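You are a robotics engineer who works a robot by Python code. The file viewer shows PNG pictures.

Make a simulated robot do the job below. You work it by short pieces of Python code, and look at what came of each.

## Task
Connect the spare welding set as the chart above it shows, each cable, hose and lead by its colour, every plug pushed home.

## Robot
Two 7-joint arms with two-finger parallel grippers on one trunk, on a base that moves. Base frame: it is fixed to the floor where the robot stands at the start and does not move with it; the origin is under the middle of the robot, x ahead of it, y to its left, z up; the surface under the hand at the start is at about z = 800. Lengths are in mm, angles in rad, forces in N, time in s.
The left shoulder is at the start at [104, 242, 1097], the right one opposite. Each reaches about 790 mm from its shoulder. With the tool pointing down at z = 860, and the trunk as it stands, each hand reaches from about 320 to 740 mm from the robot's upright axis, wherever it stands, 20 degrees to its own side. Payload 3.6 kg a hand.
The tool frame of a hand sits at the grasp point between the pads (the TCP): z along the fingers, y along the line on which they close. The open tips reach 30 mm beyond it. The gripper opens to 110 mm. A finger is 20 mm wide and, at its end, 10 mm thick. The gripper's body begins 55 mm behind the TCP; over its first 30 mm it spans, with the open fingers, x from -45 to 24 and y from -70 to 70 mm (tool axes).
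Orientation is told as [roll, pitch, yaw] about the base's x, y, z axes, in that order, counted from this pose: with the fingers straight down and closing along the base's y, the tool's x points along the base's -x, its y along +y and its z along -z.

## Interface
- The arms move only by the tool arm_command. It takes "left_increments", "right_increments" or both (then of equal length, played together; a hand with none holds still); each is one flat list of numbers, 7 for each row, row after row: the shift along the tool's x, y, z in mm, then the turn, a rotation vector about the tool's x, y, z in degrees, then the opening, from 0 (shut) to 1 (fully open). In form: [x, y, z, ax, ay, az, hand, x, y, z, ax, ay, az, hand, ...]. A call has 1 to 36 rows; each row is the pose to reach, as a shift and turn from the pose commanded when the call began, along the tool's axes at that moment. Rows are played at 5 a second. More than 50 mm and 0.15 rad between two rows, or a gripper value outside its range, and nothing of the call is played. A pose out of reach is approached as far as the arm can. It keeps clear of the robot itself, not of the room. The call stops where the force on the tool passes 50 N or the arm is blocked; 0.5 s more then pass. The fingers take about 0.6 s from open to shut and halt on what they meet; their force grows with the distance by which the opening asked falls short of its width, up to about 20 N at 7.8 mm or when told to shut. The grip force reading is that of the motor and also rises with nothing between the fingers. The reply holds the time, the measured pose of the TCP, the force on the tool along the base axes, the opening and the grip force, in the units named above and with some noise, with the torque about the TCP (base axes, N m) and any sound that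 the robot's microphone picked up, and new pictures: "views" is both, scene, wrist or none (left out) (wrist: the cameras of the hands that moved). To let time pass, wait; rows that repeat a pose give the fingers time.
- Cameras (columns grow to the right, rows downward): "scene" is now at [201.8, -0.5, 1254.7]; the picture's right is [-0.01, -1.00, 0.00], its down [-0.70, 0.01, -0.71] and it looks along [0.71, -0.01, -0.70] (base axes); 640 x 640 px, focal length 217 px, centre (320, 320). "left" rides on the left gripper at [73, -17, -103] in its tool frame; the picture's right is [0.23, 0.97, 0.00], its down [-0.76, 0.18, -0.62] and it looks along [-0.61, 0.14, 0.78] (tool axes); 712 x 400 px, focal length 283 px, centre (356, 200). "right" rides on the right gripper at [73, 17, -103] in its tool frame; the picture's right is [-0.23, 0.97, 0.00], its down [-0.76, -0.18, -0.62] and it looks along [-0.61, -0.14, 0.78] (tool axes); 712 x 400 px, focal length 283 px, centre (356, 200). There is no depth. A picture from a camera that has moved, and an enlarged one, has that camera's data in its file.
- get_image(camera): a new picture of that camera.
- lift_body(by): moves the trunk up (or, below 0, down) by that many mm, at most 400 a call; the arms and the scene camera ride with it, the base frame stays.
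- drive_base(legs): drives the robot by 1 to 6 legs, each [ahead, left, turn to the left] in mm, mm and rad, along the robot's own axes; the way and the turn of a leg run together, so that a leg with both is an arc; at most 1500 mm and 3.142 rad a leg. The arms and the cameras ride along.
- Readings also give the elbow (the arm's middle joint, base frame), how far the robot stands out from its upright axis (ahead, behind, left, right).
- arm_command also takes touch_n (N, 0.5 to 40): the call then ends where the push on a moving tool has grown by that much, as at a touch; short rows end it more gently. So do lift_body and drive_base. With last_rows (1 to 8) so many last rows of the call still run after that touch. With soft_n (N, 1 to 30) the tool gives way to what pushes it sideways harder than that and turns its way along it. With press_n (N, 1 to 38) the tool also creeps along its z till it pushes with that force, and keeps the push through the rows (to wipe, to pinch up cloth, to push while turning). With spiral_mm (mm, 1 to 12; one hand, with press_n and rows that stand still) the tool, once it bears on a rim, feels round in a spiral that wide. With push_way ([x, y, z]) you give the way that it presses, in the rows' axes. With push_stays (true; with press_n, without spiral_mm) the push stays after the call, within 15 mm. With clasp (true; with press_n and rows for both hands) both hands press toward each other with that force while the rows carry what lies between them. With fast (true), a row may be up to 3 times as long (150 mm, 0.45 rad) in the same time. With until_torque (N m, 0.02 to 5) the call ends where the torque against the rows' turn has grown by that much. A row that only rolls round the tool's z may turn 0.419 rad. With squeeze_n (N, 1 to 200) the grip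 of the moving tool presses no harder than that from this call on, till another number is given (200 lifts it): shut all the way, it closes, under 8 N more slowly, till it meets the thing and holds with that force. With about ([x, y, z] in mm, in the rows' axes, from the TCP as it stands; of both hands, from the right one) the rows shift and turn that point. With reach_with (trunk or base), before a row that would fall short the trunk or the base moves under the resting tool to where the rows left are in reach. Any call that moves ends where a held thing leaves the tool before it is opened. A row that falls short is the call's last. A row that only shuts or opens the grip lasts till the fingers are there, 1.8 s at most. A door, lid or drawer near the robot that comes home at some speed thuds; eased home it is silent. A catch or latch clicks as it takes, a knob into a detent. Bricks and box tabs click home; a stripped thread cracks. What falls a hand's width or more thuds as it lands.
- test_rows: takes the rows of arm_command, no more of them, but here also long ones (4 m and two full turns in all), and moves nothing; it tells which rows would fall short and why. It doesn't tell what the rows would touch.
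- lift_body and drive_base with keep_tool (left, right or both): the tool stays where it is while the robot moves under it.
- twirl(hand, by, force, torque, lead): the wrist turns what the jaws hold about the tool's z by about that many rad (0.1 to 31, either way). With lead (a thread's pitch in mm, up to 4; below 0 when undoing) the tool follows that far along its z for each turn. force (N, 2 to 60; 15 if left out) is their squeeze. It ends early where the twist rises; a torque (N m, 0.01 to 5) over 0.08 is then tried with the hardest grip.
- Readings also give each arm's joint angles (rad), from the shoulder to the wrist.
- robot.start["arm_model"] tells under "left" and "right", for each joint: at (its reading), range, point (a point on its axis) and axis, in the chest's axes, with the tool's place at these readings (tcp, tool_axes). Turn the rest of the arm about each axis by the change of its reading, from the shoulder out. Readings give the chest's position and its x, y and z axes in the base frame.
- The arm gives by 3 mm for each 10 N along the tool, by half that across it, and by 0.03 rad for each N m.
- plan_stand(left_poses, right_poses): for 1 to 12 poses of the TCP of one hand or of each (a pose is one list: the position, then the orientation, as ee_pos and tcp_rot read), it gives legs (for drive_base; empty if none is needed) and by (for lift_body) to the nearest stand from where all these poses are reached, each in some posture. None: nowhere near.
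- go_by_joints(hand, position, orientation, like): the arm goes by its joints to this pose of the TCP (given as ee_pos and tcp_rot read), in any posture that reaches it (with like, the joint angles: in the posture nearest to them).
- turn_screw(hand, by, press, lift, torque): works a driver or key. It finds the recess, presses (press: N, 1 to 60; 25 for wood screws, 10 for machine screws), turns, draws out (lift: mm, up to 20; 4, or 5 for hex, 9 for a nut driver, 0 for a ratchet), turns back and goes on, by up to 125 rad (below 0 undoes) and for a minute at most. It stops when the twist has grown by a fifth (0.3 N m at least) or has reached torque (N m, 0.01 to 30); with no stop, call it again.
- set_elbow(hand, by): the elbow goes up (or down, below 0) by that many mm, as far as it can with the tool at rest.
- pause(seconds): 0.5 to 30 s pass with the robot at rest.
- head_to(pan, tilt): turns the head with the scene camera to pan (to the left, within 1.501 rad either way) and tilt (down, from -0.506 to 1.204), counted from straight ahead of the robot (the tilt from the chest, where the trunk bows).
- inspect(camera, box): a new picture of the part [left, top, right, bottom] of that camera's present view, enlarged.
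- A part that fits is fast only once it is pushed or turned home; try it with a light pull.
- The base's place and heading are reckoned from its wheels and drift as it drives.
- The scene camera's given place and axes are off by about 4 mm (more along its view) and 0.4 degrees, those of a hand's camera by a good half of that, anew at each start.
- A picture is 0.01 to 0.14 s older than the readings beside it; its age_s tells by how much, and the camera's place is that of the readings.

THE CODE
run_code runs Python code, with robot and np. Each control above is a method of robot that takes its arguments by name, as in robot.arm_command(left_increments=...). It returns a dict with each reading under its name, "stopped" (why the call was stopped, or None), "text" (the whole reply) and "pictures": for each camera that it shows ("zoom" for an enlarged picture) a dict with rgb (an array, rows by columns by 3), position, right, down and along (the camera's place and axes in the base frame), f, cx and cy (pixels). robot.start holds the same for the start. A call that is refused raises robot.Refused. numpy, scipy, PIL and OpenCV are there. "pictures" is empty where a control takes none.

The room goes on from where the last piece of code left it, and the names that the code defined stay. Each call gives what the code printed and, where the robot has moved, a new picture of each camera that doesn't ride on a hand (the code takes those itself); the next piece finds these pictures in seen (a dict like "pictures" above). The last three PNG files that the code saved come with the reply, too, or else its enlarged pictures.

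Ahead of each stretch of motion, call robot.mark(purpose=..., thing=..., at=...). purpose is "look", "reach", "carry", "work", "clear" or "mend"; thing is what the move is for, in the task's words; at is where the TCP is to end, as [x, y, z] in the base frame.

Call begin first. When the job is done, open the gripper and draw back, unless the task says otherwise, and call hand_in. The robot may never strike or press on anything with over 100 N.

Request:
begin()

```text
The code runs in /workdir/runs/start0.
t: 0.0
left_ee_pos: [431.4, 351.0, 1085.5]
left_tcp_rot: [0.0, -0.001, 0.002]
left_contact_force: [-0.6, 0.7, 0.1]
left_moment: [0.04, -0.01, -0.02]
left_grip_width: 109.8
left_grip_force: 0.1
left_joint angles: [2.464, 1.197, -1.761, 1.939, 2.861, -2.396, 1.688]
left_elbow: [218.5, 523.4, 1176.3]
right_ee_pos: [402.7, -87.5, 1121.6]
right_tcp_rot: [0.0, 0.001, -0.002]
right_contact_force: [0.2, -1.2, 1.5]
right_moment: [0.01, -0.01, -0.02]
right_grip_width: 110.0
right_grip_force: 0.1
right_joint angles: [2.447, 0.504, -1.587, 1.895, -1.632, 2.047, -2.412]
right_elbow: [335.6, -366.3, 1266.9]
trunk travel left (down, up): [-215.0, 548.0]
robot x, y, heading: [-1.1, 2.2, -0.003]
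stands out: [484.0, 274.0, 591.0, 424.0]
chest position: [86.0, 0.7, 1101.1]
chest axes: [[0.972, 0.0, -0.2348], [0.0, 1.0, -0.0001], [0.2348, 0.0001, 0.972]]
head pan, tilt: [-0.009, 0.782]
at 0 s; pictures: scene
```

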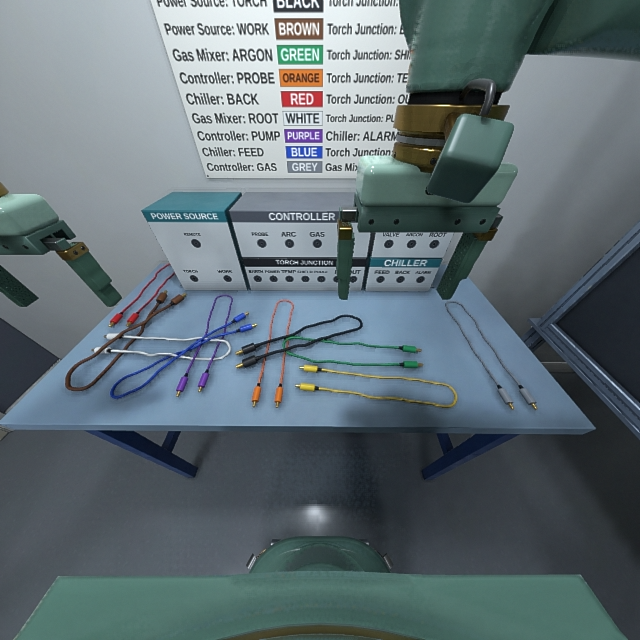

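```python
import json
print(robot.start.keys())
print({k:v for k,v in robot.start.items() if k not in ('pictures','text','arm_model')})
print(robot.start['arm_model'])
r=robot.inspect(camera='scene',box=[140,0,460,200])
r=robot.inspect(camera='scene',box=[130,180,470,310])
r=robot.inspect(camera='scene',box=[40,250,300,430])
```

```text
dict_keys(['stopped', 'text', 't', 'left_ee_pos', 'left_tcp_rot', 'left_contact_force', 'left_moment', 'left_grip_width', 'left_grip_force', 'left_joint angles', 'left_elbow', 'right_ee_pos', 'right_tcp_rot', 'right_contact_force', 'right_moment', 'right_grip_width', 'right_grip_force', 'right_joint angles', 'right_elbow', 'trunk travel left (down, up)', 'robot x, y, heading', 'stands out', 'chest position', 'chest axes', 'head pan, tilt', 'pictures', 'arm_model'])
{'stopped': None, 't': 0.0, 'left_ee_pos': [431.4, 351.0, 1085.5], 'left_tcp_rot': [0.0, -0.001, 0.002], 'left_contact_force': [-0.6, 0.7, 0.1], 'left_moment': [0.04, -0.01, -0.02], 'left_grip_width': 109.8, 'left_grip_force': 0.1, 'left_joint angles': [2.464, 1.197, -1.761, 1.939, 2.861, -2.396, 1.688], 'left_elbow': [218.5, 523.4, 1176.3], 'right_ee_pos': [402.7, -87.5, 1121.6], 'right_tcp_rot': [0.0, 0.001, -0.002], 'right_contact_force': [0.2, -1.2, 1.5], 'right_moment': [0.01, -0.01, -0.02], 'right_grip_width': 110.0, 'right_grip_force': 0.1, 'right_joint angles': [2.447, 0.504, -1.587, 1.895, -1.632, 2.047, -2.412], 'right_elbow': [335.6, -366.3, 1266.9], 'trunk travel left (down, up)': [-215.0, 548.0], 'robot x, y, heading': [-1.1, 2.2, -0.003], 'stands out': [484.0, 274.0, 591.0, 424.0], 'chest position': [86.0, 0.7, 1101.1], 'chest axes': [[0.972, 0.0, -0.2348], [0.0, 1.0, -0.0001], [0.2348, 0.0001, 0.972]], 'head pan, tilt': [-0.009, 0.782]}
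{'left': {'at': [2.4644, 1.1966, -1.76069, 1.93871, 2.8599, -2.39634, 1.68721], 'range': [[-1.15192, 2.96706], [-0.40143, 2.56563], [-2.56563, 2.56563], [0.03491, 2.51327], [-2.86234, 2.86234], [-2.86234, 2.86234], [-3.00197, 3.00197]], 'point': [[19.3, 173.5, 0.2], [19.3, 241.6, 0.2], [40.7, 328.7, 26.9], [111.7, 521.5, 106.5], [179.8, 481.4, 162.1], [295.1, 350.2, 250.7], [308.1, 350.2, 197.2]], 'axis': [[0.0, -1.0, -0.0001], [-0.7797, -0.0001, 0.6261], [-0.2288, -0.9308, -0.2851], [0.6557, 0.0691, -0.7519], [-0.5891, 0.6697, -0.4522], [-0.9537, 0.0995, 0.2838], [-0.2352, 0.0, 0.9719]], 'slides': [False, False, False, False, False, False, False], 'tcp': [339.8, 350.2, 66.0], 'tool_axes': [[-0.9719, -0.0012, -0.2352], [-0.0012, 1.0, -0.0003], [0.2352, 0.0, -0.9719]]}, 'right': {'at': [2.4466, 0.5037, -1.58703, 1.8956, -1.63258, 2.04745, -2.4117], 'range': [[-1.15192, 2.96706], [-0.40143, 2.56563], [-2.56563, 2.56563], [0.03491, 2.51327], [-2.86234, 2.86234], [-2.86234, 2.86234], [-3.00197, 3.00197]], 'point': [[19.3, -173.8, 0.1], [19.3, -241.8, 0.1], [71.8, -287.0, 63.1], [203.6, -366.9, 220.6], [233.6, -281.5, 254.2], [258.3, -88.8, 279.1], [271.2, -88.8, 225.6]], 'axis': [[0.0, -1.0, -0.0001], [0.7684, 0.0001, -0.64], [0.5605, -0.4828, 0.6729], [-0.7633, 0.0142, 0.6459], [0.1257, 0.9839, 0.127], [-0.4441, 0.6453, -0.6216], [0.2345, 0.0001, -0.9721]], 'slides': [False, False, False, False, False, False, False], 'tcp': [302.8, -88.8, 94.4], 'tool_axes': [[-0.9721, -0.0002, -0.2345], [-0.0002, 1.0, 0.0001], [0.2345, 0.0001, -0.9721]]}}
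at 0 s; pictures: 002_zoom.png, 003_zoom.png, 004_zoom.png
```

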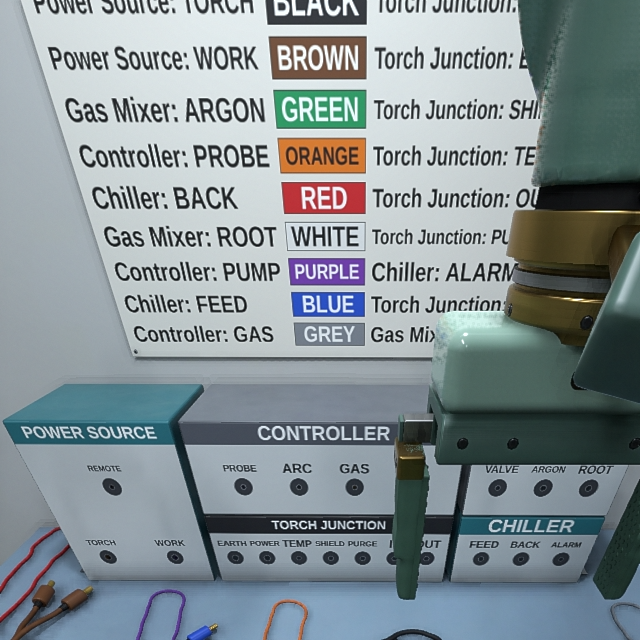

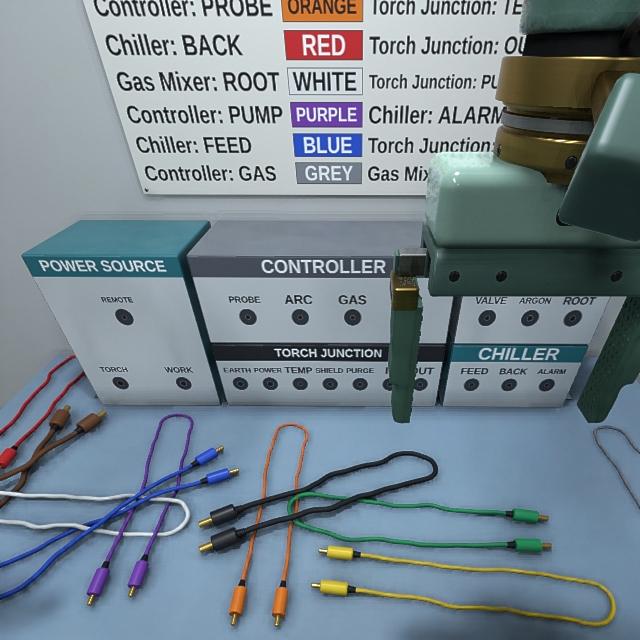

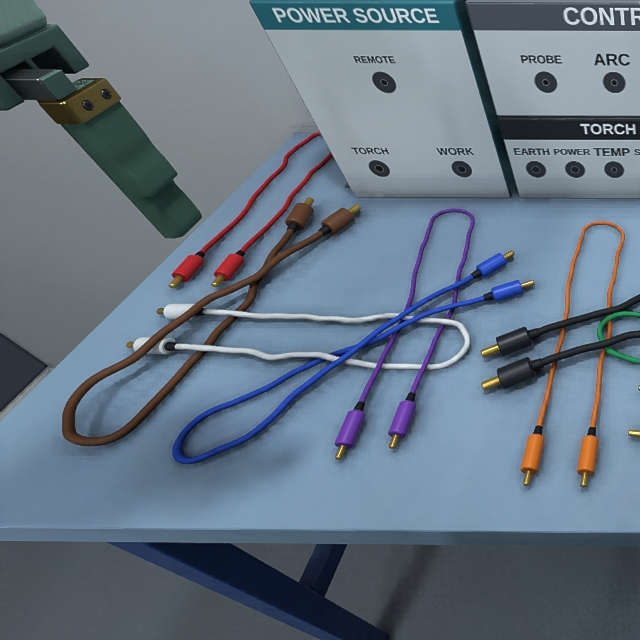

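```python
from PIL import Image
def save(p,name):
    Image.fromarray(p['rgb']).save(name)
rl=robot.get_image(camera='left'); rr=robot.get_image(camera='right')
PL0=rl['pictures']['left']; PR0=rr['pictures']['right']
save(PL0,'l.png'); save(PR0,'r.png')
S0=robot.start['pictures']['scene']
print({k:v for k,v in PL0.items() if k!='rgb'})
print({k:v for k,v in PR0.items() if k!='rgb'})
print({k:v for k,v in S0.items() if k!='rgb'})
```

```text
{'position': array([ 358.3,  333.5, 1188.8]), 'right': array([-0.2287,  0.9735, -0.001 ]), 'down': array([0.7619, 0.1797, 0.6223]), 'along': array([ 0.606 ,  0.1415, -0.7828]), 'f': 283.2, 'cx': 356.0, 'cy': 200.0, 'age_s': 0.036}
{'position': array([ 329.6,  -71.7, 1224.8]), 'right': array([0.2264, 0.974 , 0.0018]), 'down': array([ 0.7614, -0.1782,  0.6234]), 'along': array([ 0.6075, -0.1398, -0.7819]), 'f': 283.2, 'cx': 356.0, 'cy': 200.0, 'age_s': 0.033}
{'position': array([ 2.0180e+02, -5.0000e-01,  1.2547e+03]), 'right': array([-8.e-03, -1.e+00,  1.e-04]), 'down': array([-0.7045,  0.0056, -0.7097]), 'along': array([ 0.7097, -0.0058, -0.7045]), 'f': 216.8, 'cx': 320.0, 'cy': 320.0, 'age_s': 0.047}
at 0 s; pictures: l.png, r.png
```

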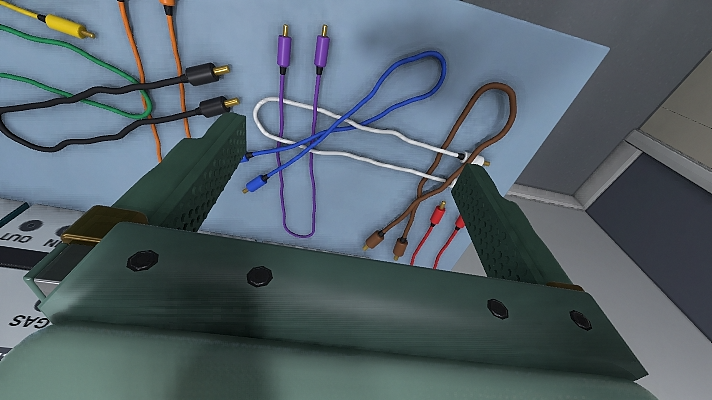

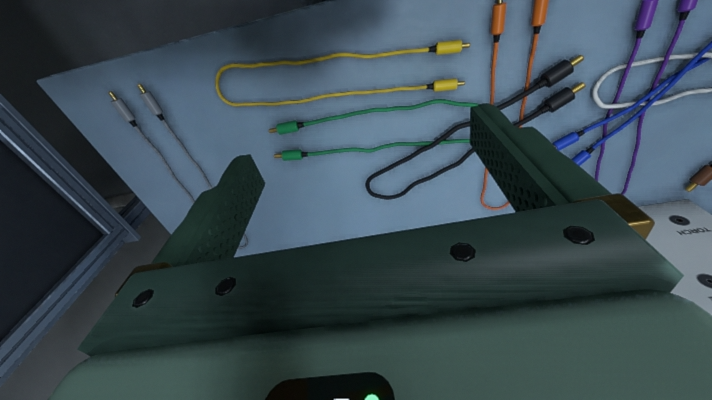

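```python
robot.mark(purpose='look',thing='chart',at=[402.7,-87.5,1121.6])
r=robot.head_to(pan=0.0,tilt=0.35)
print(r['text'])
S1=r['pictures']['scene']
print({k:v for k,v in S1.items() if k!='rgb'})
r=robot.inspect(camera='scene',box=[190,60,460,330])
```

```text
t: 1.3
left_ee_pos: [431.2, 351.3, 1085.8]
left_tcp_rot: [0.0, -0.001, 0.002]
left_contact_force: [-0.1, 0.1, 0.0]
left_moment: [0.02, 0.0, 0.01]
left_grip_width: 109.8
left_grip_force: 0.0
left_joint angles: [2.466, 1.197, -1.761, 1.937, 2.862, -2.398, 1.688]
left_elbow: [219.3, 523.4, 1179.1]
right_ee_pos: [403.0, -87.4, 1121.7]
right_tcp_rot: [0.0, 0.001, -0.002]
right_contact_force: [0.6, 0.7, 0.1]
right_moment: [-0.02, 0.0, 0.0]
right_grip_width: 110.0
right_grip_force: 0.0
right_joint angles: [2.447, 0.503, -1.588, 1.894, -1.632, 2.047, -2.414]
right_elbow: [335.6, -366.3, 1266.9]
trunk travel left (down, up): [-215.0, 548.0]
robot x, y, heading: [-1.1, 2.2, -0.003]
stands out: [484.0, 274.0, 591.0, 424.0]
chest position: [86.0, 0.7, 1101.1]
chest axes: [[0.972, 0.0, -0.2348], [0.0, 1.0, -0.0001], [0.2348, 0.0001, 0.972]]
head pan, tilt: [0.0, 0.351]
{'position': array([2.1370e+02, 1.0000e-01, 1.2934e+03]), 'right': array([-7.e-04, -1.e+00,  1.e-04]), 'down': array([-3.436e-01,  1.000e-04, -9.391e-01]), 'along': array([ 9.391e-01, -7.000e-04, -3.436e-01]), 'f': 216.8, 'cx': 320.0, 'cy': 320.0, 'age_s': 0.042}
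at 1 s; pictures: scene, 008_zoom.png
```

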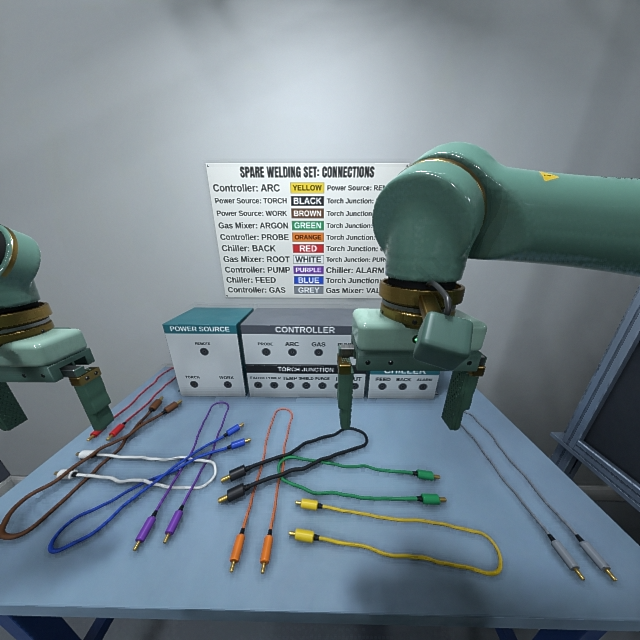

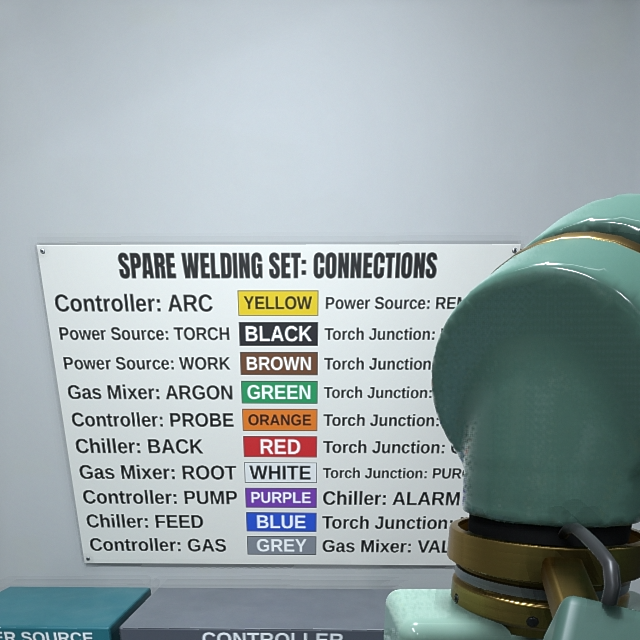

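```python
import cv2
def ray(p,u,v):
    d=p['along']+p['right']*(u-p['cx'])/p['f']+p['down']*(v-p['cy'])/p['f']
    return np.array(p['position'],float),d/np.linalg.norm(d)
def onz(p,u,v,z):
    o,d=ray(p,u,v); return o+d*(z-o[2])/d[2]
def onx(p,u,v,x):
    o,d=ray(p,u,v); return o+d*(x-o[0])/d[0]
def proj(p,P):
    q=np.array(P,float)-p['position']
    z=q@p['along']
    return np.array([p['cx']+p['f']*(q@p['right'])/z,p['cy']+p['f']*(q@p['down'])/z])
def tri(obs):
    A=np.zeros((3,3));b=np.zeros(3)
    for p,u,v in obs:
        o,d=ray(p,u,v);M=np.eye(3)-np.outer(d,d);A+=M;b+=M@o
    X=np.linalg.solve(A,b)
    return X,[np.round(proj(p,X)-[u,v],1) for p,u,v in obs]
np.set_printoptions(precision=1,suppress=True,linewidth=160)
# purple tips
print(tri([(S0,178,396),(S1,135,549),(PL0,325,25)]))
print(tri([(S0,199,392),(S1,165,544),(PL0,285,25)]))
print(tri([(S0,236,366),(S1,219,501),(PL0,229,68),(PR0,583,58)]))
print(tri([(S0,512,410),(S1,583,581),(PR0,139,84)]))
# table corners
print(tri([(S0,596,429),(PR0,38,79)]))
print(tri([(S0,0,425),(PL0,610,47)]))
for uv in [(176,291),(240,291),(365,291),(430,291)]:
    print(uv,onz(S0,*uv,800))
Z={}
Z['a']=robot.inspect(camera='scene',box=[155,290,305,440])['pictures']['zoom']
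Z['b']=robot.inspect(camera='scene',box=[290,290,460,460])['pictures']['zoom']
Z['c']=robot.inspect(camera='scene',box=[0,370,240,610])['pictures']['zoom']
print({k:v for k,v in Z['a'].items() if k!='rgb'})
```

```text
(array([416.9, 306. , 811.6]), [array([-2.3,  1.1]), array([-1.3,  3.9]), array([-3.5,  6.1])])
(array([425.6, 262.2, 811.3]), [array([-1.1,  1.2]), array([-1. ,  2.1]), array([-2.3,  4.4])])
(array([485.2, 198.2, 817.3]), [array([-1.8,  1.8]), array([-1.8,  2.4]), array([-3.3,  2.9]), array([-2.7,  3.4])])
(array([ 376.2, -378. ,  832.8]), [array([ 0.6, -0.6]), array([0.3, 1.5]), array([0.7, 0.2])])
(array([ 339.8, -508.3,  830.6]), [array([-1.2, -0. ]), array([-1.5,  0.2])])
(array([360.8, 643.3, 802.5]), [array([-7. ,  2.7]), array([-8.5,  4.2])])
(176, 291) [805.4 490.  800. ]
(240, 291) [803.7 269.9 800. ]
(365, 291) [ 800.3 -160.2  800. ]
(430, 291) [ 798.5 -383.9  800. ]
{'position': array([ 213.7,    0.1, 1293.4]), 'right': array([-0., -1.,  0.]), 'down': array([-0.3,  0. , -0.9]), 'along': array([ 0.9, -0. , -0.3]), 'f': 925.1, 'cx': 704.0, 'cy': 128.0, 'age_s': 0.042}
at 1 s; pictures: 010_zoom.png, 011_zoom.png, 012_zoom.png
```

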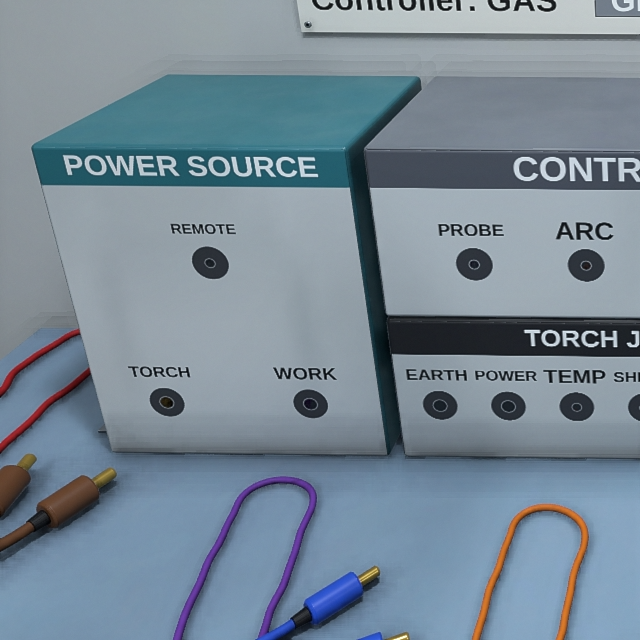

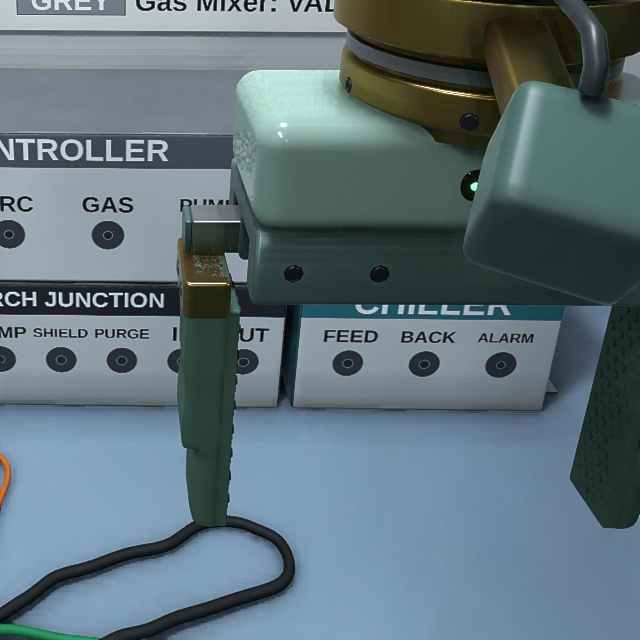

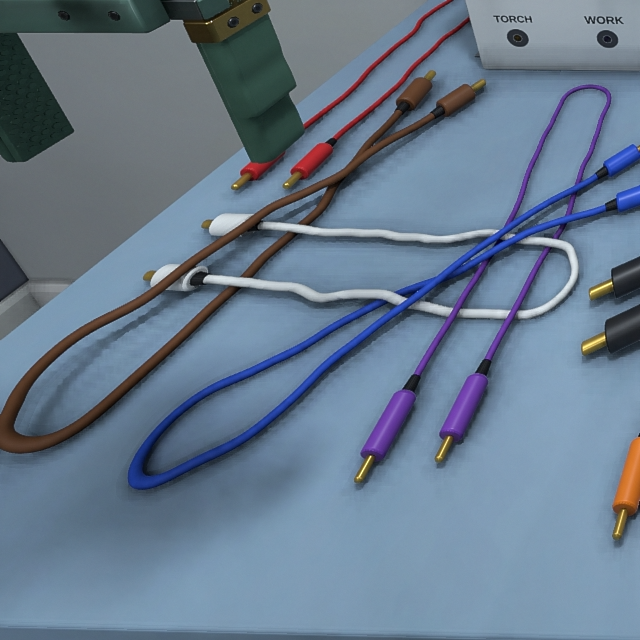

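```python
Z['d']=robot.inspect(camera='scene',box=[40,390,150,500])['pictures']['zoom']
Z['e']=robot.inspect(camera='scene',box=[130,400,260,530])['pictures']['zoom']
Z['f']=robot.inspect(camera='scene',box=[210,420,340,550])['pictures']['zoom']
```

```text
at 1 s; pictures: 013_zoom.png, 014_zoom.png, 015_zoom.png
```

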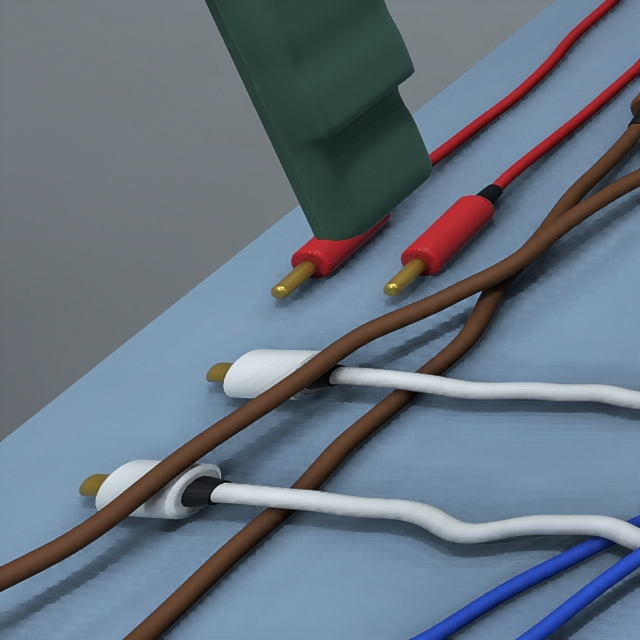

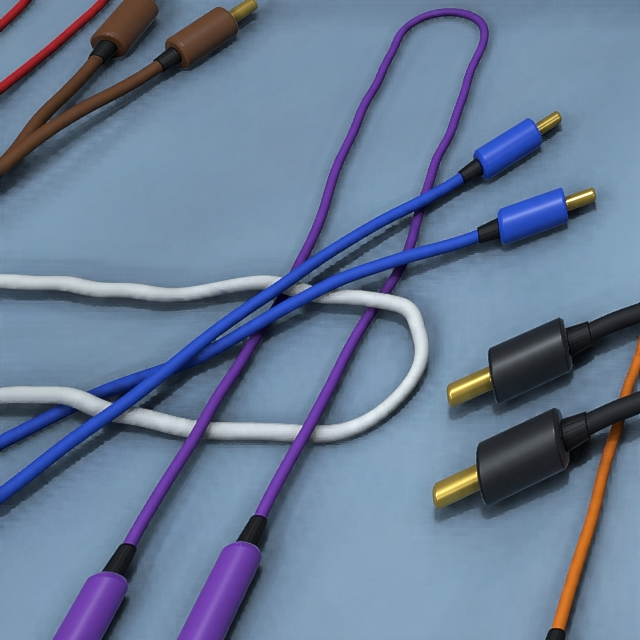

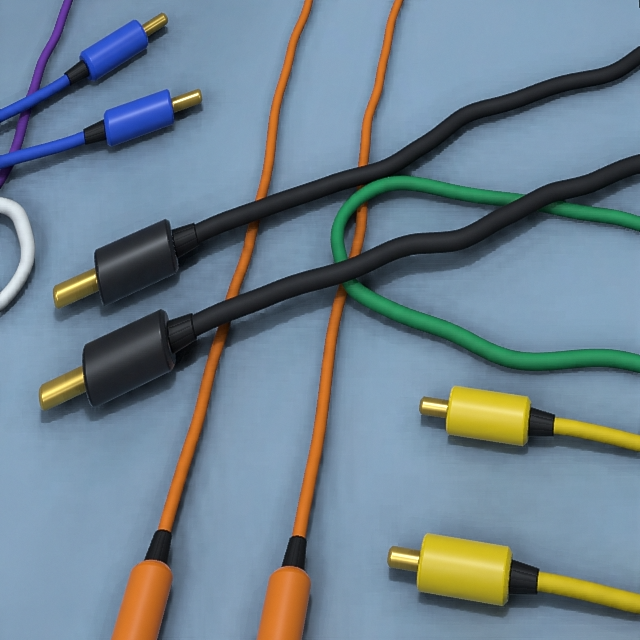

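```python
Z['l1']=robot.inspect(camera='left',box=[350,70,530,270])['pictures']['zoom']
Z['l2']=robot.inspect(camera='left',box=[220,10,420,210])['pictures']['zoom']
Z['l3']=robot.inspect(camera='left',box=[40,0,250,170])['pictures']['zoom']
for k in ['l1','l2','l3']: print(Z[k]['rgb'].shape,{a:v for a,v in Z[k].items() if a!='rgb'})
```

```text
(400, 712, 3) {'position': array([ 358.2,  333.8, 1189.1]), 'right': array([-0.2,  1. , -0. ]), 'down': array([0.8, 0.2, 0.6]), 'along': array([ 0.6,  0.1, -0.8]), 'f': 566.4, 'cx': 188.0, 'cy': 260.0, 'age_s': 0.032}
(400, 712, 3) {'position': array([ 358.2,  333.8, 1189.1]), 'right': array([-0.2,  1. , -0. ]), 'down': array([0.8, 0.2, 0.6]), 'along': array([ 0.6,  0.1, -0.8]), 'f': 566.4, 'cx': 428.0, 'cy': 380.0, 'age_s': 0.032}
(400, 712, 3) {'position': array([ 358.2,  333.8, 1189.1]), 'right': array([-0.2,  1. , -0. ]), 'down': array([0.8, 0.2, 0.6]), 'along': array([ 0.6,  0.1, -0.8]), 'f': 666.3, 'cx': 837.6, 'cy': 470.6, 'age_s': 0.032}
at 1 s; pictures: 016_zoom.png, 017_zoom.png, 018_zoom.png
```

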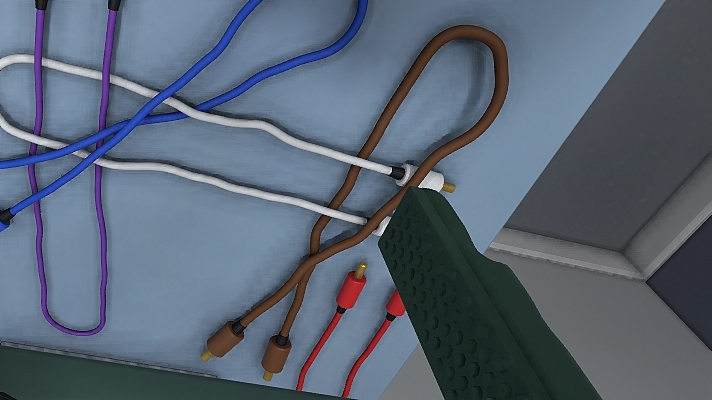

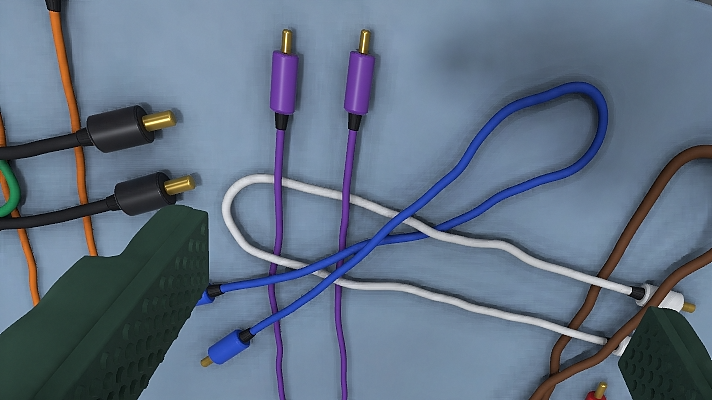

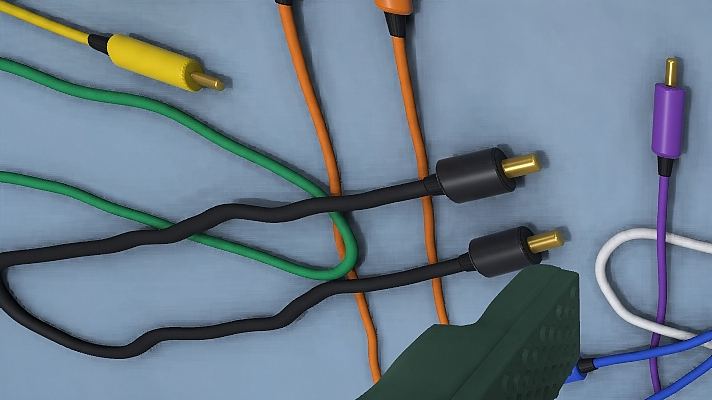

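```python
print(tri([(Z['c'],359,481),(Z['l2'],366,30)]))
print(tri([(Z['c'],440,461),(Z['l2'],288,30)]))
print(tri([(Z['f'],44,399),(Z['l3'],538,161)]))
print(tri([(Z['f'],57,297),(Z['l3'],563,237)]))
print(tri([(Z['f'],420,406),(Z['l3'],221,86)]))
print(tri([(Z['d'],80,489),(Z['l1'],455,188)]))
print(tri([(Z['d'],387,291),(Z['l1'],363,265)]))
Z['r1']=robot.inspect(camera='right',box=[400,0,640,135])['pictures']['zoom']
Z['r2']=robot.inspect(camera='right',box=[80,50,330,190])['pictures']['zoom']
Z['g']=robot.inspect(camera='scene',box=[400,400,640,640])['pictures']['zoom']
```

```text
(array([414.4, 307.3, 813.4]), [array([-8.9, 10.9]), array([-4.8,  8.5])])
(array([424.5, 263.9, 812. ]), [array([-7. , 10.1]), array([-4. ,  8.1])])
(array([486.8, 198.8, 813.3]), [array([-6.5, 13.5]), array([-3.2,  7.6])])
(array([525.9, 210.4, 812.4]), [array([-5.9, 12.9]), array([-3.2,  7.6])])
(array([485.1,  48.5, 814.3]), [array([-2.3,  9.4]), array([-1.9,  5.6])])
(array([538.4, 583.9, 813.3]), [array([-20.3,  15.6]), array([-5.4,  5.6])])
(array([628. , 550.3, 809.5]), [array([-9.5, 11.3]), array([-2.6,  4.8])])
at 1 s; pictures: 019_zoom.png, 020_zoom.png, 021_zoom.png
```

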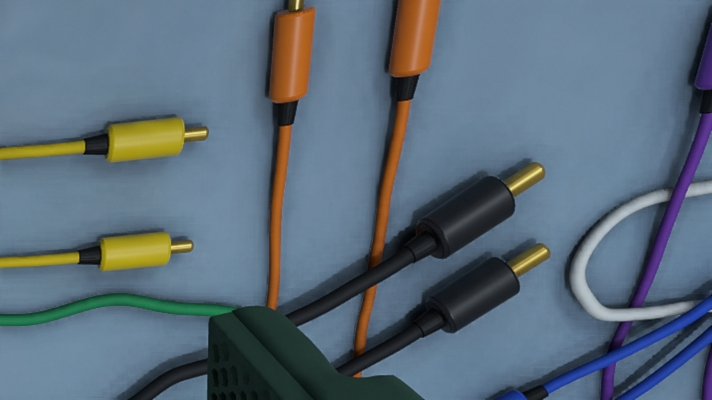

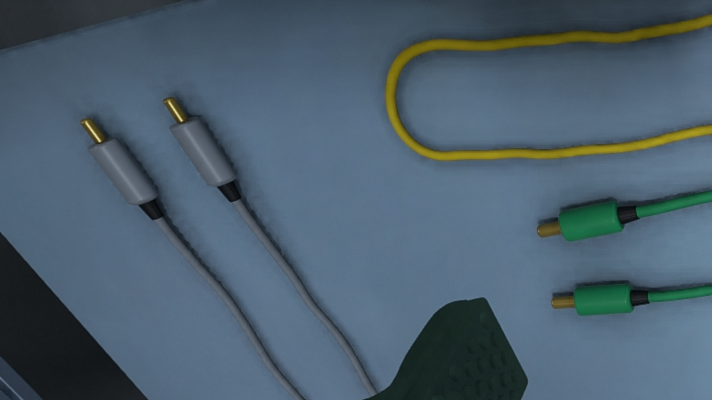

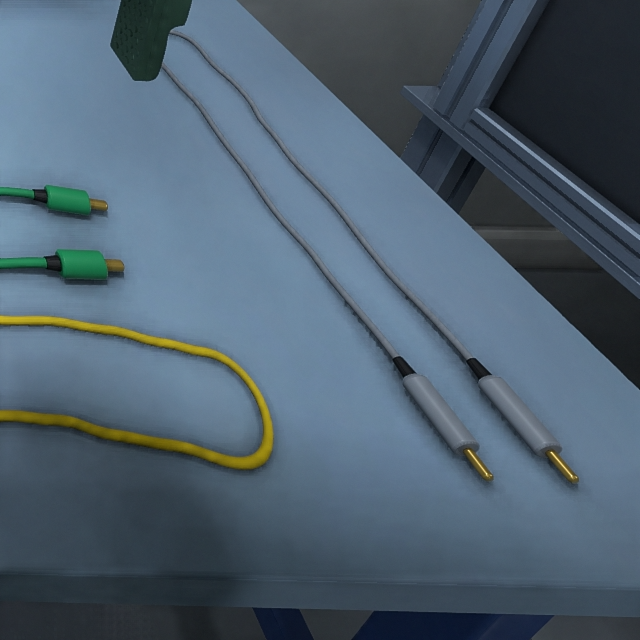

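```python
import time
Z['h']=robot.inspect(camera='scene',box=[320,330,430,440])['pictures']['zoom']
Z['i']=robot.inspect(camera='scene',box=[400,330,510,440])['pictures']['zoom']
Z['j']=robot.inspect(camera='scene',box=[0,320,130,450])['pictures']['zoom']
from scipy.spatial.transform import Rotation as Rot
R0=np.diag([-1.,1,-1])
def Rof(rpy): return Rot.from_euler('xyz',rpy).as_matrix()@R0
def rpyof(R): return Rot.from_matrix(R@R0.T).as_euler('xyz')
from PIL import ImageDraw
def mark_img(p,pts,name,col=(255,0,0)):
    im=Image.fromarray(p['rgb']).copy();d=ImageDraw.Draw(im)
    for P in pts:
        u,v=proj(p,P); d.ellipse([u-2,v-2,u+2,v+2],outline=col)
    im.save(name)
def tips(pos,rpy,w=110):
    R=Rof(rpy);return [np.array(pos)+R@np.array([x,s*(w/2+t),30]) for x in(-10,10) for s in(-1,1) for t in (0,10)]
mark_img(Z['h'],tips([403.0,-87.4,1121.7],[0,0.001,-0.002]),'a.png')
mark_img(Z['i'],tips([403.0,-87.4,1121.7],[0,0.001,-0.002]),'b.png')
mark_img(Z['j'],tips([431.2,351.3,1085.8],[0,-0.001,0.002]),'c.png')
```

```text
at 1 s; pictures: a.png, b.png, c.png
```

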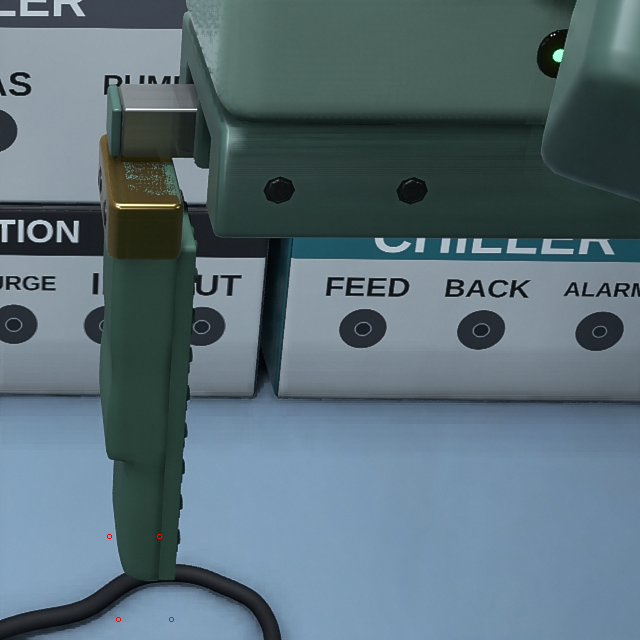

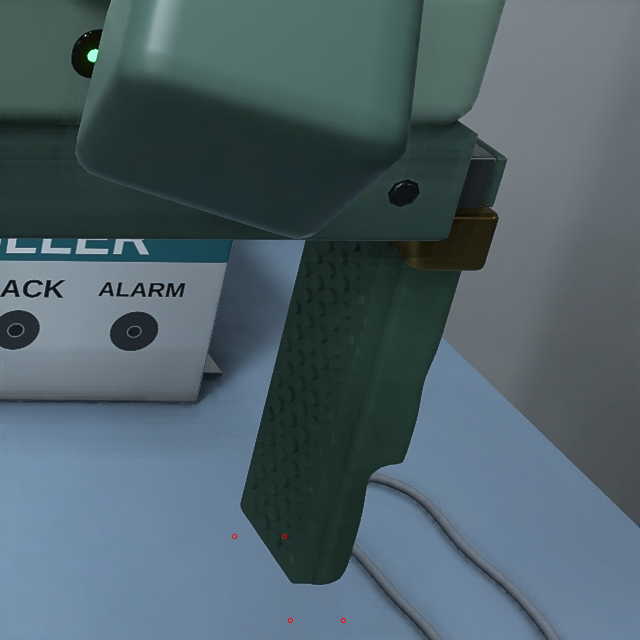

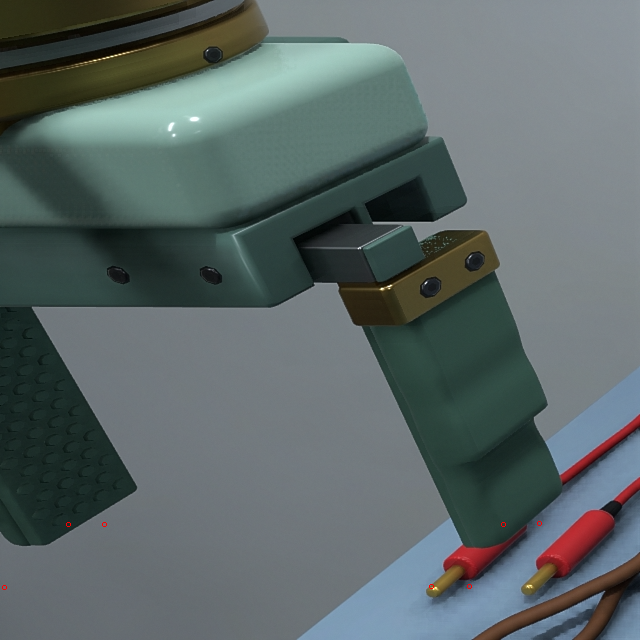

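```python
Z['l4']=robot.inspect(camera='left',box=[150,80,330,180])['pictures']['zoom']
Z['l5']=robot.inspect(camera='left',box=[400,130,580,230])['pictures']['zoom']
Z['r4']=robot.inspect(camera='right',box=[150,120,330,220])['pictures']['zoom']
Z['r5']=robot.inspect(camera='right',box=[400,80,580,180])['pictures']['zoom']
def mark2(p,pts,col=(255,0,0)):
    im=Image.fromarray(p['rgb']).copy();d=ImageDraw.Draw(im)
    for P in pts:
        u,v=proj(p,P); d.ellipse([u-2,v-2,u+2,v+2],outline=col)
    return np.array(im)
tl=tips([431.2,351.3,1085.8],[0,-0.001,0.002]); tr=tips([403.0,-87.4,1121.7],[0,0.001,-0.002])
Image.fromarray(np.vstack([mark2(Z['l4'],tl),mark2(Z['l5'],tl)])).save('a.png')
Image.fromarray(np.vstack([mark2(Z['r4'],tr),mark2(Z['r5'],tr)])).save('b.png')
```

```text
at 1 s; pictures: a.png, b.png
```

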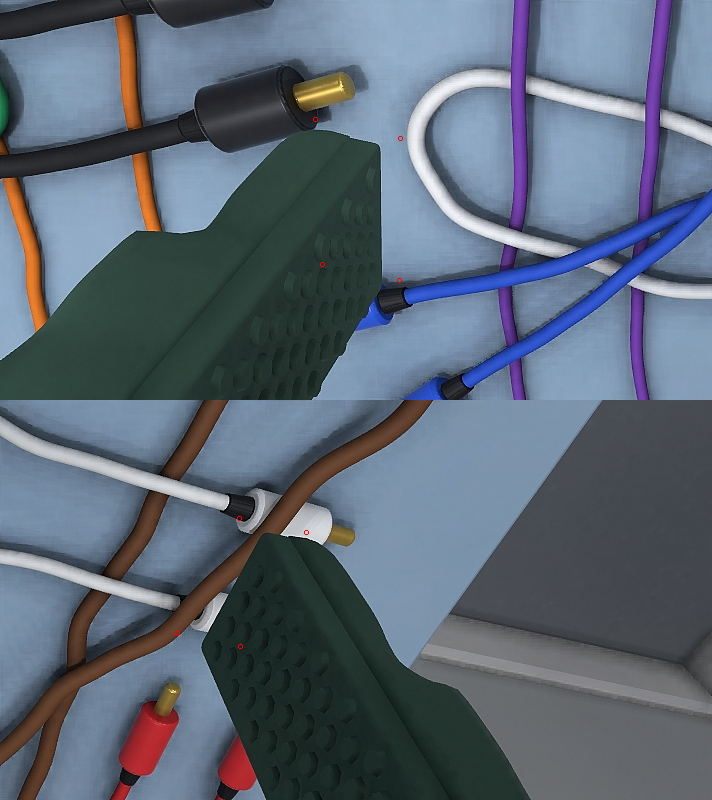

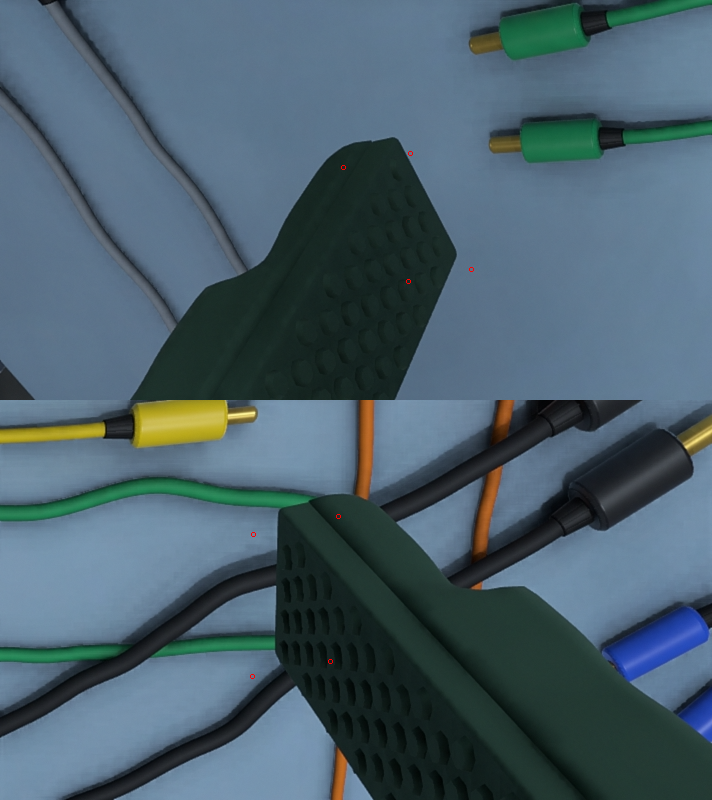

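```python
from scipy.optimize import least_squares
def zoom(cam,u,v,half):
    if cam=='scene': box=[u-half,v-half,u+half,v+half]
    else: box=[u-half*1.78,v-half,u+half*1.78,v+half]
    W,H=(640,640) if cam=='scene' else (712,400)
    dx=max(0,-box[0])-max(0,box[2]-W); dy=max(0,-box[1])-max(0,box[3]-H)
    box=[int(round(box[0]+dx)),int(round(box[1]+dy)),int(round(box[2]+dx)),int(round(box[3]+dy))]
    p=robot.inspect(camera=cam,box=box)['pictures']['zoom']; p['cam']=cam
    return p
def crop(p,u,v,h=40,s=4):
    im=p['rgb']; M=np.array([[s,0,-(u-h)*s+ (s-1)/2],[0,s,-(v-h)*s+(s-1)/2]],float)
    o=cv2.warpAffine(im,M,(2*h*s,2*h*s),flags=cv2.INTER_CUBIC)
    o=np.clip(255*(o/255.)**0.6,0,255).astype(np.uint8)
    c=h*s
    cv2.line(o,(c-6,c),(c+6,c),(255,0,0),1);cv2.line(o,(c,c-6),(c,c+6),(255,0,0),1)
    return o
SC={}
for cam,P,lst in [('left',PL0,[(143,260),(260,276),(498,309),(580,320)]),('right',PR0,[(143,298),(226,286),(462,251),(578,235)])]:
    for i,(u,v) in enumerate(lst):
        p=zoom(cam,u,v,50); o,d=ray(P,u,v); uv=proj(p,p['position']+d*50)
        SC[cam,i]=(p,uv)
rows=[np.hstack([crop(SC[c,i][0],*SC[c,i][1],h=90,s=1) for i in range(4)]) for c in('left','right')]
rows.append(np.hstack([crop(Z['h'],279,189,30,3),crop(Z['h'],413,190,30,3),crop(Z['i'],403,192,30,3),crop(Z['j'],210,275,30,3)]))
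Image.fromarray(np.vstack(rows)).save('a.png')
```

```text
at 1 s; pictures: a.png
```

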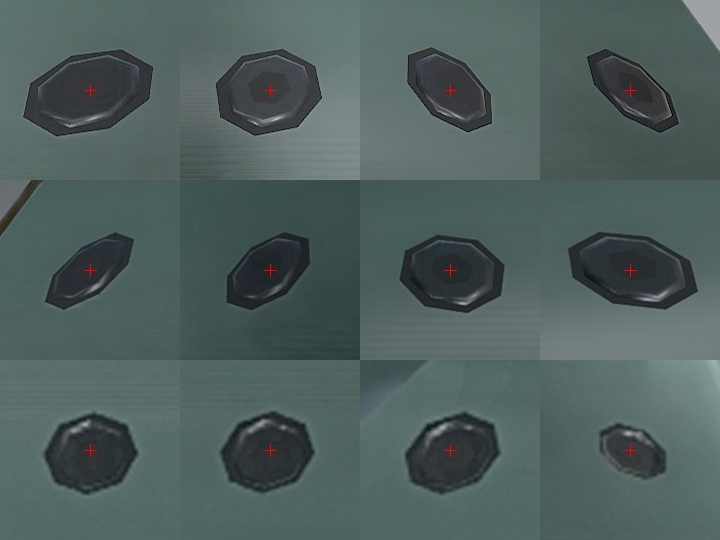

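```python
for k in Z: Z[k]['cam']={'l':'left','r':'right'}.get(k[0],'scene') if len(k)>1 else 'scene'
PL0['cam']='left';PR0['cam']='right';S0['cam']='scene';S1['cam']='scene'
CAL={c:np.zeros(6) for c in('scene','left','right')}
def corr(p,cal=None):
    c=(CAL if cal is None else cal)[p['cam']]
    Rn=np.column_stack([p['right'],p['down'],p['along']])
    Rt=Rn@Rot.from_rotvec(c[3:]).as_matrix()
    q=dict(p);q['position']=np.array(p['position'])+Rn@c[:3];q['right'],q['down'],q['along']=Rt.T
    return q
poseL0=(np.array([431.3,351.2,1085.7]),Rof([0,-0.001,0.002])); poseR0=(np.array([402.9,-87.4,1121.7]),Rof([0,0.001,-0.002]))
# tool obs: (pic,u,v,pose,featname,sigma px)
TO=[]
offs={'left':[(-2,2.5),(-1,2.5),(-.5,-.5),(3,.5)],'right':[(-.5,1),(-1.5,1),(2,4),(3,1)]}
for c,pose in(('left',poseL0),('right',poseR0)):
    for i in range(4):
        p,uv=SC[c,i]; TO.append((p,uv[0]+offs[c][i][0],uv[1]+offs[c][i][1],pose,('s',i),1.5))
TO+=[(Z['h'],279.3,190,poseR0,('s',3),1.5),(Z['h'],412,190.7,poseR0,('s',2),1.5),(Z['i'],403.7,193,poseR0,('s',0),1.5),(Z['j'],211,275.3,poseL0,('s',0),1.5),(Z['j'],118,274,poseL0,('s',1),2)]
TO+=[(Z['l4'],380,144,poseL0,('t',1,-1),3),(Z['l4'],382,284,poseL0,('t',-1,-1),5),(Z['l5'],264,133,poseL0,('t',1,1),3),(Z['l5'],201,248,poseL0,('t',-1,1),3),
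 (Z['r4'],397,137,poseR0,('t',1,-1),3),(Z['r4'],458,255,poseR0,('t',-1,-1),3),(Z['r5'],278,107,poseR0,('t',1,1),3),(Z['r5'],275,253,poseR0,('t',-1,1),4),
 (Z['h'],175,581,poseR0,('t',1,1),3),(Z['i'],292,583,poseR0,('t',1,-1),3),(Z['i'],239,509,poseR0,('t',-1,-1),3),(Z['j'],47,544,poseL0,('t',1,1),3),(Z['j'],137,490,poseL0,('t',-1,1),3)]
WO={'pu1':[(Z['c'],359,481),(Z['l2'],366,30)],'pu2':[(Z['c'],440,461),(Z['l2'],288,30)],
'bk1':[(Z['f'],44,399),(Z['l3'],538,161),(Z['r1'],542,169)],'bk2':[(Z['f'],57,297),(Z['l3'],563,237),(Z['r1'],547,249)],
'ye1':[(Z['f'],420,406),(Z['l3'],221,86),(Z['r1'],192,245)],'ye2':[(Z['f'],389,558),(Z['r1'],207,133)],
'wh1':[(Z['d'],80,489),(Z['l1'],455,188)],'re1':[(Z['d'],387,291),(Z['l1'],363,265)],
'gy1':[(Z['g'],490,478),(Z['r2'],168,100)],'gy2':[(Z['g'],575,482),(Z['r2'],85,122)],
'gr1':[(Z['g'],124,267),(Z['r2'],538,231)],'gr2':[(Z['g'],107,207),(Z['r2'],552,301)],
'bl1':[(Z['f'],165,19),(Z['l2'],201,364)],'br1':[(Z['c'],483,84),(Z['l1'],204,358)],'br2':[(Z['c'],432,73),(Z['l1'],267,379)]}
def feat(f,g):
    if f[0]=='s': return np.array([g[0],[-g[2],-g[1],g[1],g[2]][f[1]],g[3]])
    return np.array([f[1]*g[4],f[2]*g[5],g[6]])
def runBA(TO,WO,verbose=True):
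    names=list(WO)
    X0=[tri([(corr(o[0]),o[1],o[2]) for o in WO[n]])[0] for n in names]
    x0=np.concatenate([CAL['scene'],CAL['left'],CAL['right'],[24,20,40,-65,10,55,25],np.ravel(X0)])
    def res(x):
        cal={'scene':x[0:6],'left':x[6:12],'right':x[12:18]};g=x[18:25];X=x[25:].reshape(-1,3);r=[]
        for p,u,v,pose,f,s in TO: r+=list((proj(corr(p,cal),pose[0]+pose[1]@feat(f,g))-[u,v])/s)
        for n,P in zip(names,X):
            for o in WO[n]: r+=list((proj(corr(o[0],cal),P)-[o[1],o[2]])/(o[3] if len(o)>3 else 2))
        r+=list(x[0:3]/[4,4,6])+list(x[3:6]/0.007)
        for k in(6,12): r+=list(x[k:k+3]/[2.5,2.5,3.5])+list(x[k+3:k+6]/0.0045)
        return np.array(r)
    s=least_squares(res,x0,loss='soft_l1',f_scale=2,x_scale='jac');x=s.x
    sd=np.sqrt(np.diag(np.linalg.inv(s.jac.T@s.jac)))
    if verbose:
        for i,c in enumerate(('scene','left','right')): print(c,x[6*i:6*i+3],np.round(np.degrees(x[6*i+3:6*i+6]),2).tolist(),'sd',sd[6*i:6*i+3],np.round(np.degrees(sd[6*i+3:6*i+6]),2).tolist())
        print('g',x[18:25],sd[18:25])
        print('rms',np.sqrt(np.mean(s.fun**2)))
    return {'scene':x[0:6],'left':x[6:12],'right':x[12:18]},dict(zip(names,x[25:].reshape(-1,3))),s.fun
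cal,PTS,fun=runBA(TO,WO)
print(fun)
for n in PTS: print(n,PTS[n])
```

```text
scene [-1.4  1.7 -5.4] [-0.02, -0.26, -0.27] sd [0.6 2.  1. ] [0.18, 0.09, 0.04]
left [-0.5 -0.1  2.9] [-0.1, -0.04, 0.04] sd [0.2 1.3 1.7] [0.17, 0.1, 0.06]
right [-0.2  4.5  1.7] [0.1, -0.07, -0.15] sd [0.2 1.3 1.7] [0.16, 0.08, 0.06]
g [ 23.2  25.1  45.8 -68.    9.6  55.7  26.1] [0.4 0.1 0.2 2.1 0.2 0.3 2.2]
rms 0.3672453866726187
[ 0.1 -0.3  0.  -0.3 -0.   0.3  0.1  0.4  0.1  0.1 -0.1  0.2 -0.1  0.1  0.  -0.2 -0.  -0.2  0.1 -0.1 -0.3  0.3  0.2  0.1  0.1  0.5 -0.1  0.2 -0.2  0.5 -0.3
 -0.2 -0.3 -0.4  0.1 -0.1  0.  -0.6  0.3  0.6  0.2  0.  -0.  -0.4  0.1  0.5  0.3 -0.5 -0.5  0.5  0.3 -0.3 -0.2  0.3 -0.3  0.4 -0.2  0.2 -0.2  0.3 -0.8 -0.3
 -0.3  0.4 -0.7 -0.5 -0.9  0.3 -0.6  0.8 -0.5  0.1  0.5 -0.2  0.2 -0.3  0.4 -0.  -0.1 -0.1 -0.1 -0.1  0.1 -0.1  0.2 -0.2  0.1 -0.2  0.3 -0.6 -0.   0.  -0.
  0.   0.4 -0.4  0.4 -0.3  0.1 -0.   0.1  0.   0.4 -0.   0.3  0.   0.  -0.3  0.1 -0.5  0.1 -0.6  0.1 -0.5  0.  -0.2  0.  -0.1 -0.4  0.4 -0.9 -0.1 -0.6 -0.7
 -0.2 -0.   0.8 -0.4 -0.1  0.2 -0.1  1.8  0.5  0.4 -0.3 -0.6]
pu1 [412.6 308.9 809.9]
pu2 [422.8 265.4 809. ]
bk1 [484.7 200.7 812.8]
bk2 [523.3 212.2 812.8]
ye1 [484.3  49.5 810.9]
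ye2 [437.6  56.  808.3]
wh1 [535.  585.1 811.6]
re1 [618.5 545.6 815.5]
gy1 [ 383.2 -397.8  814. ]
gy2 [ 383.2 -447.7  811.2]
gr1 [ 488.9 -248.3  813.4]
gr2 [ 529.1 -255.9  818.2]
bl1 [674.5 215.4 814.1]
br1 [764.  444.  813.6]
br2 [774.9 511.2 818.9]
at 1 s; pictures: none, as the robot has not moved
```

```python
CAL.update(cal)
ST={}
def upd(r):
    ST.update({k:v for k,v in r.items() if k not in('pictures',)})
    for c,p in r.get('pictures',{}).items():
        if c!='zoom': p['cam']=c
    return r
def pose(h): return np.array(ST[h+'_ee_pos'],float),Rof(ST[h+'_tcp_rot'])
def brief(r,h=None):
    for hh in ([h] if h else ['left','right']):
        print(hh,'t',r['t'],'pos',r[hh+'_ee_pos'],'rot',r[hh+'_tcp_rot'],'F',r[hh+'_contact_force'],'M',r[hh+'_moment'],'w',r[hh+'_grip_width'],'gf',r[hh+'_grip_force'],'q',np.round(r[hh+'_joint angles'],2).tolist(),'elb',r[hh+'_elbow'])
    known=('t','stopped','text','pictures','trunk travel left (down, up)','robot x, y, heading','stands out','chest position','chest axes','head pan, tilt')
    ex={k:v for k,v in r.items() if k not in known and not any(k==a+'_'+b for a in('left','right') for b in('ee_pos','tcp_rot','contact_force','moment','grip_width','grip_force','joint angles','elbow'))}
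    if r['stopped'] or ex: print('  STOP:',r['stopped'],ex)
    odd=[l for l in r['text'].split('\n') if l.split(':')[0] not in r]
    if odd: print('  TXT:',odd)
robot.mark(purpose='reach',thing='blue hose',at=[523,113,1121])
r=upd(robot.drive_base(legs=[[120,200,0.003]])); print(r['text'])
r=upd(robot.head_to(pan=0.0,tilt=0.6))
S2=r['pictures']['scene']
```

```text
t: 3.6
left_ee_pos: [549.6, 556.6, 1086.0]
left_tcp_rot: [0.0, 0.0, 0.009]
left_contact_force: [-0.7, 0.1, 0.7]
left_moment: [0.02, 0.05, -0.01]
left_grip_width: 109.8
left_grip_force: 0.1
left_joint angles: [2.464, 1.197, -1.761, 1.937, 2.861, -2.396, 1.686]
left_elbow: [334.5, 725.0, 1179.2]
right_ee_pos: [524.3, 118.6, 1123.3]
right_tcp_rot: [-0.001, 0.001, 0.005]
right_contact_force: [0.4, -0.2, -0.3]
right_moment: [0.03, 0.03, 0.0]
right_grip_width: 110.0
right_grip_force: 0.2
right_joint angles: [2.447, 0.503, -1.588, 1.894, -1.632, 2.047, -2.414]
right_elbow: [459.3, -160.8, 1266.6]
trunk travel left (down, up): [-215.0, 548.0]
robot x, y, heading: [122.6, 200.4, 0.006]
stands out: [484.0, 310.0, 590.0, 424.0]
chest position: [206.5, 204.4, 1101.1]
chest axes: [[0.9721, 0.0072, -0.2345], [-0.0073, 1.0, 0.0005], [0.2345, 0.0012, 0.9721]]
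head pan, tilt: [0.0, 0.351]
at 5 s; pictures: scene
```

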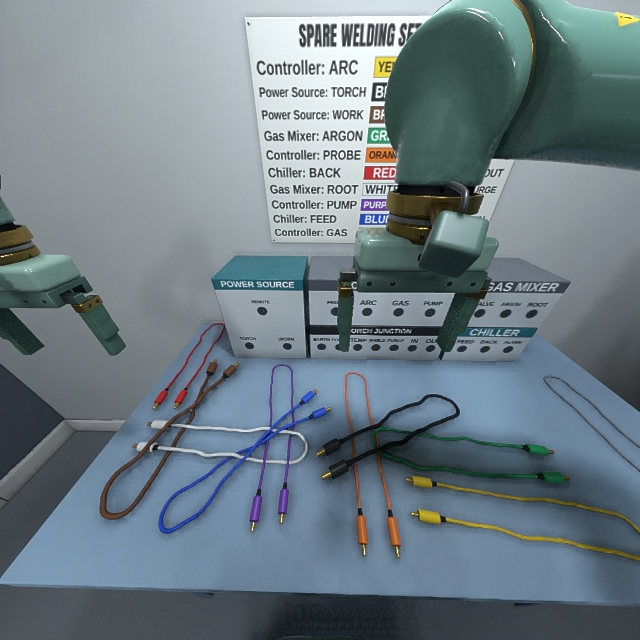

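```python
def zoomat(cam,P,half,ref=None):
    if ref is None:
        ref=robot.get_image(camera=cam)['pictures'][cam]; ref['cam']=cam
    u,v=proj(corr(ref),P)
    return zoom(cam,u,v,half)
A1=zoomat('scene',[645,225,810],54)
A2=zoomat('right',[645,225,810],50)
A3=zoomat('left',[645,225,810],50)
```

```text
at 5 s; pictures: 041_zoom.png, 043_zoom.png, 045_zoom.png
```

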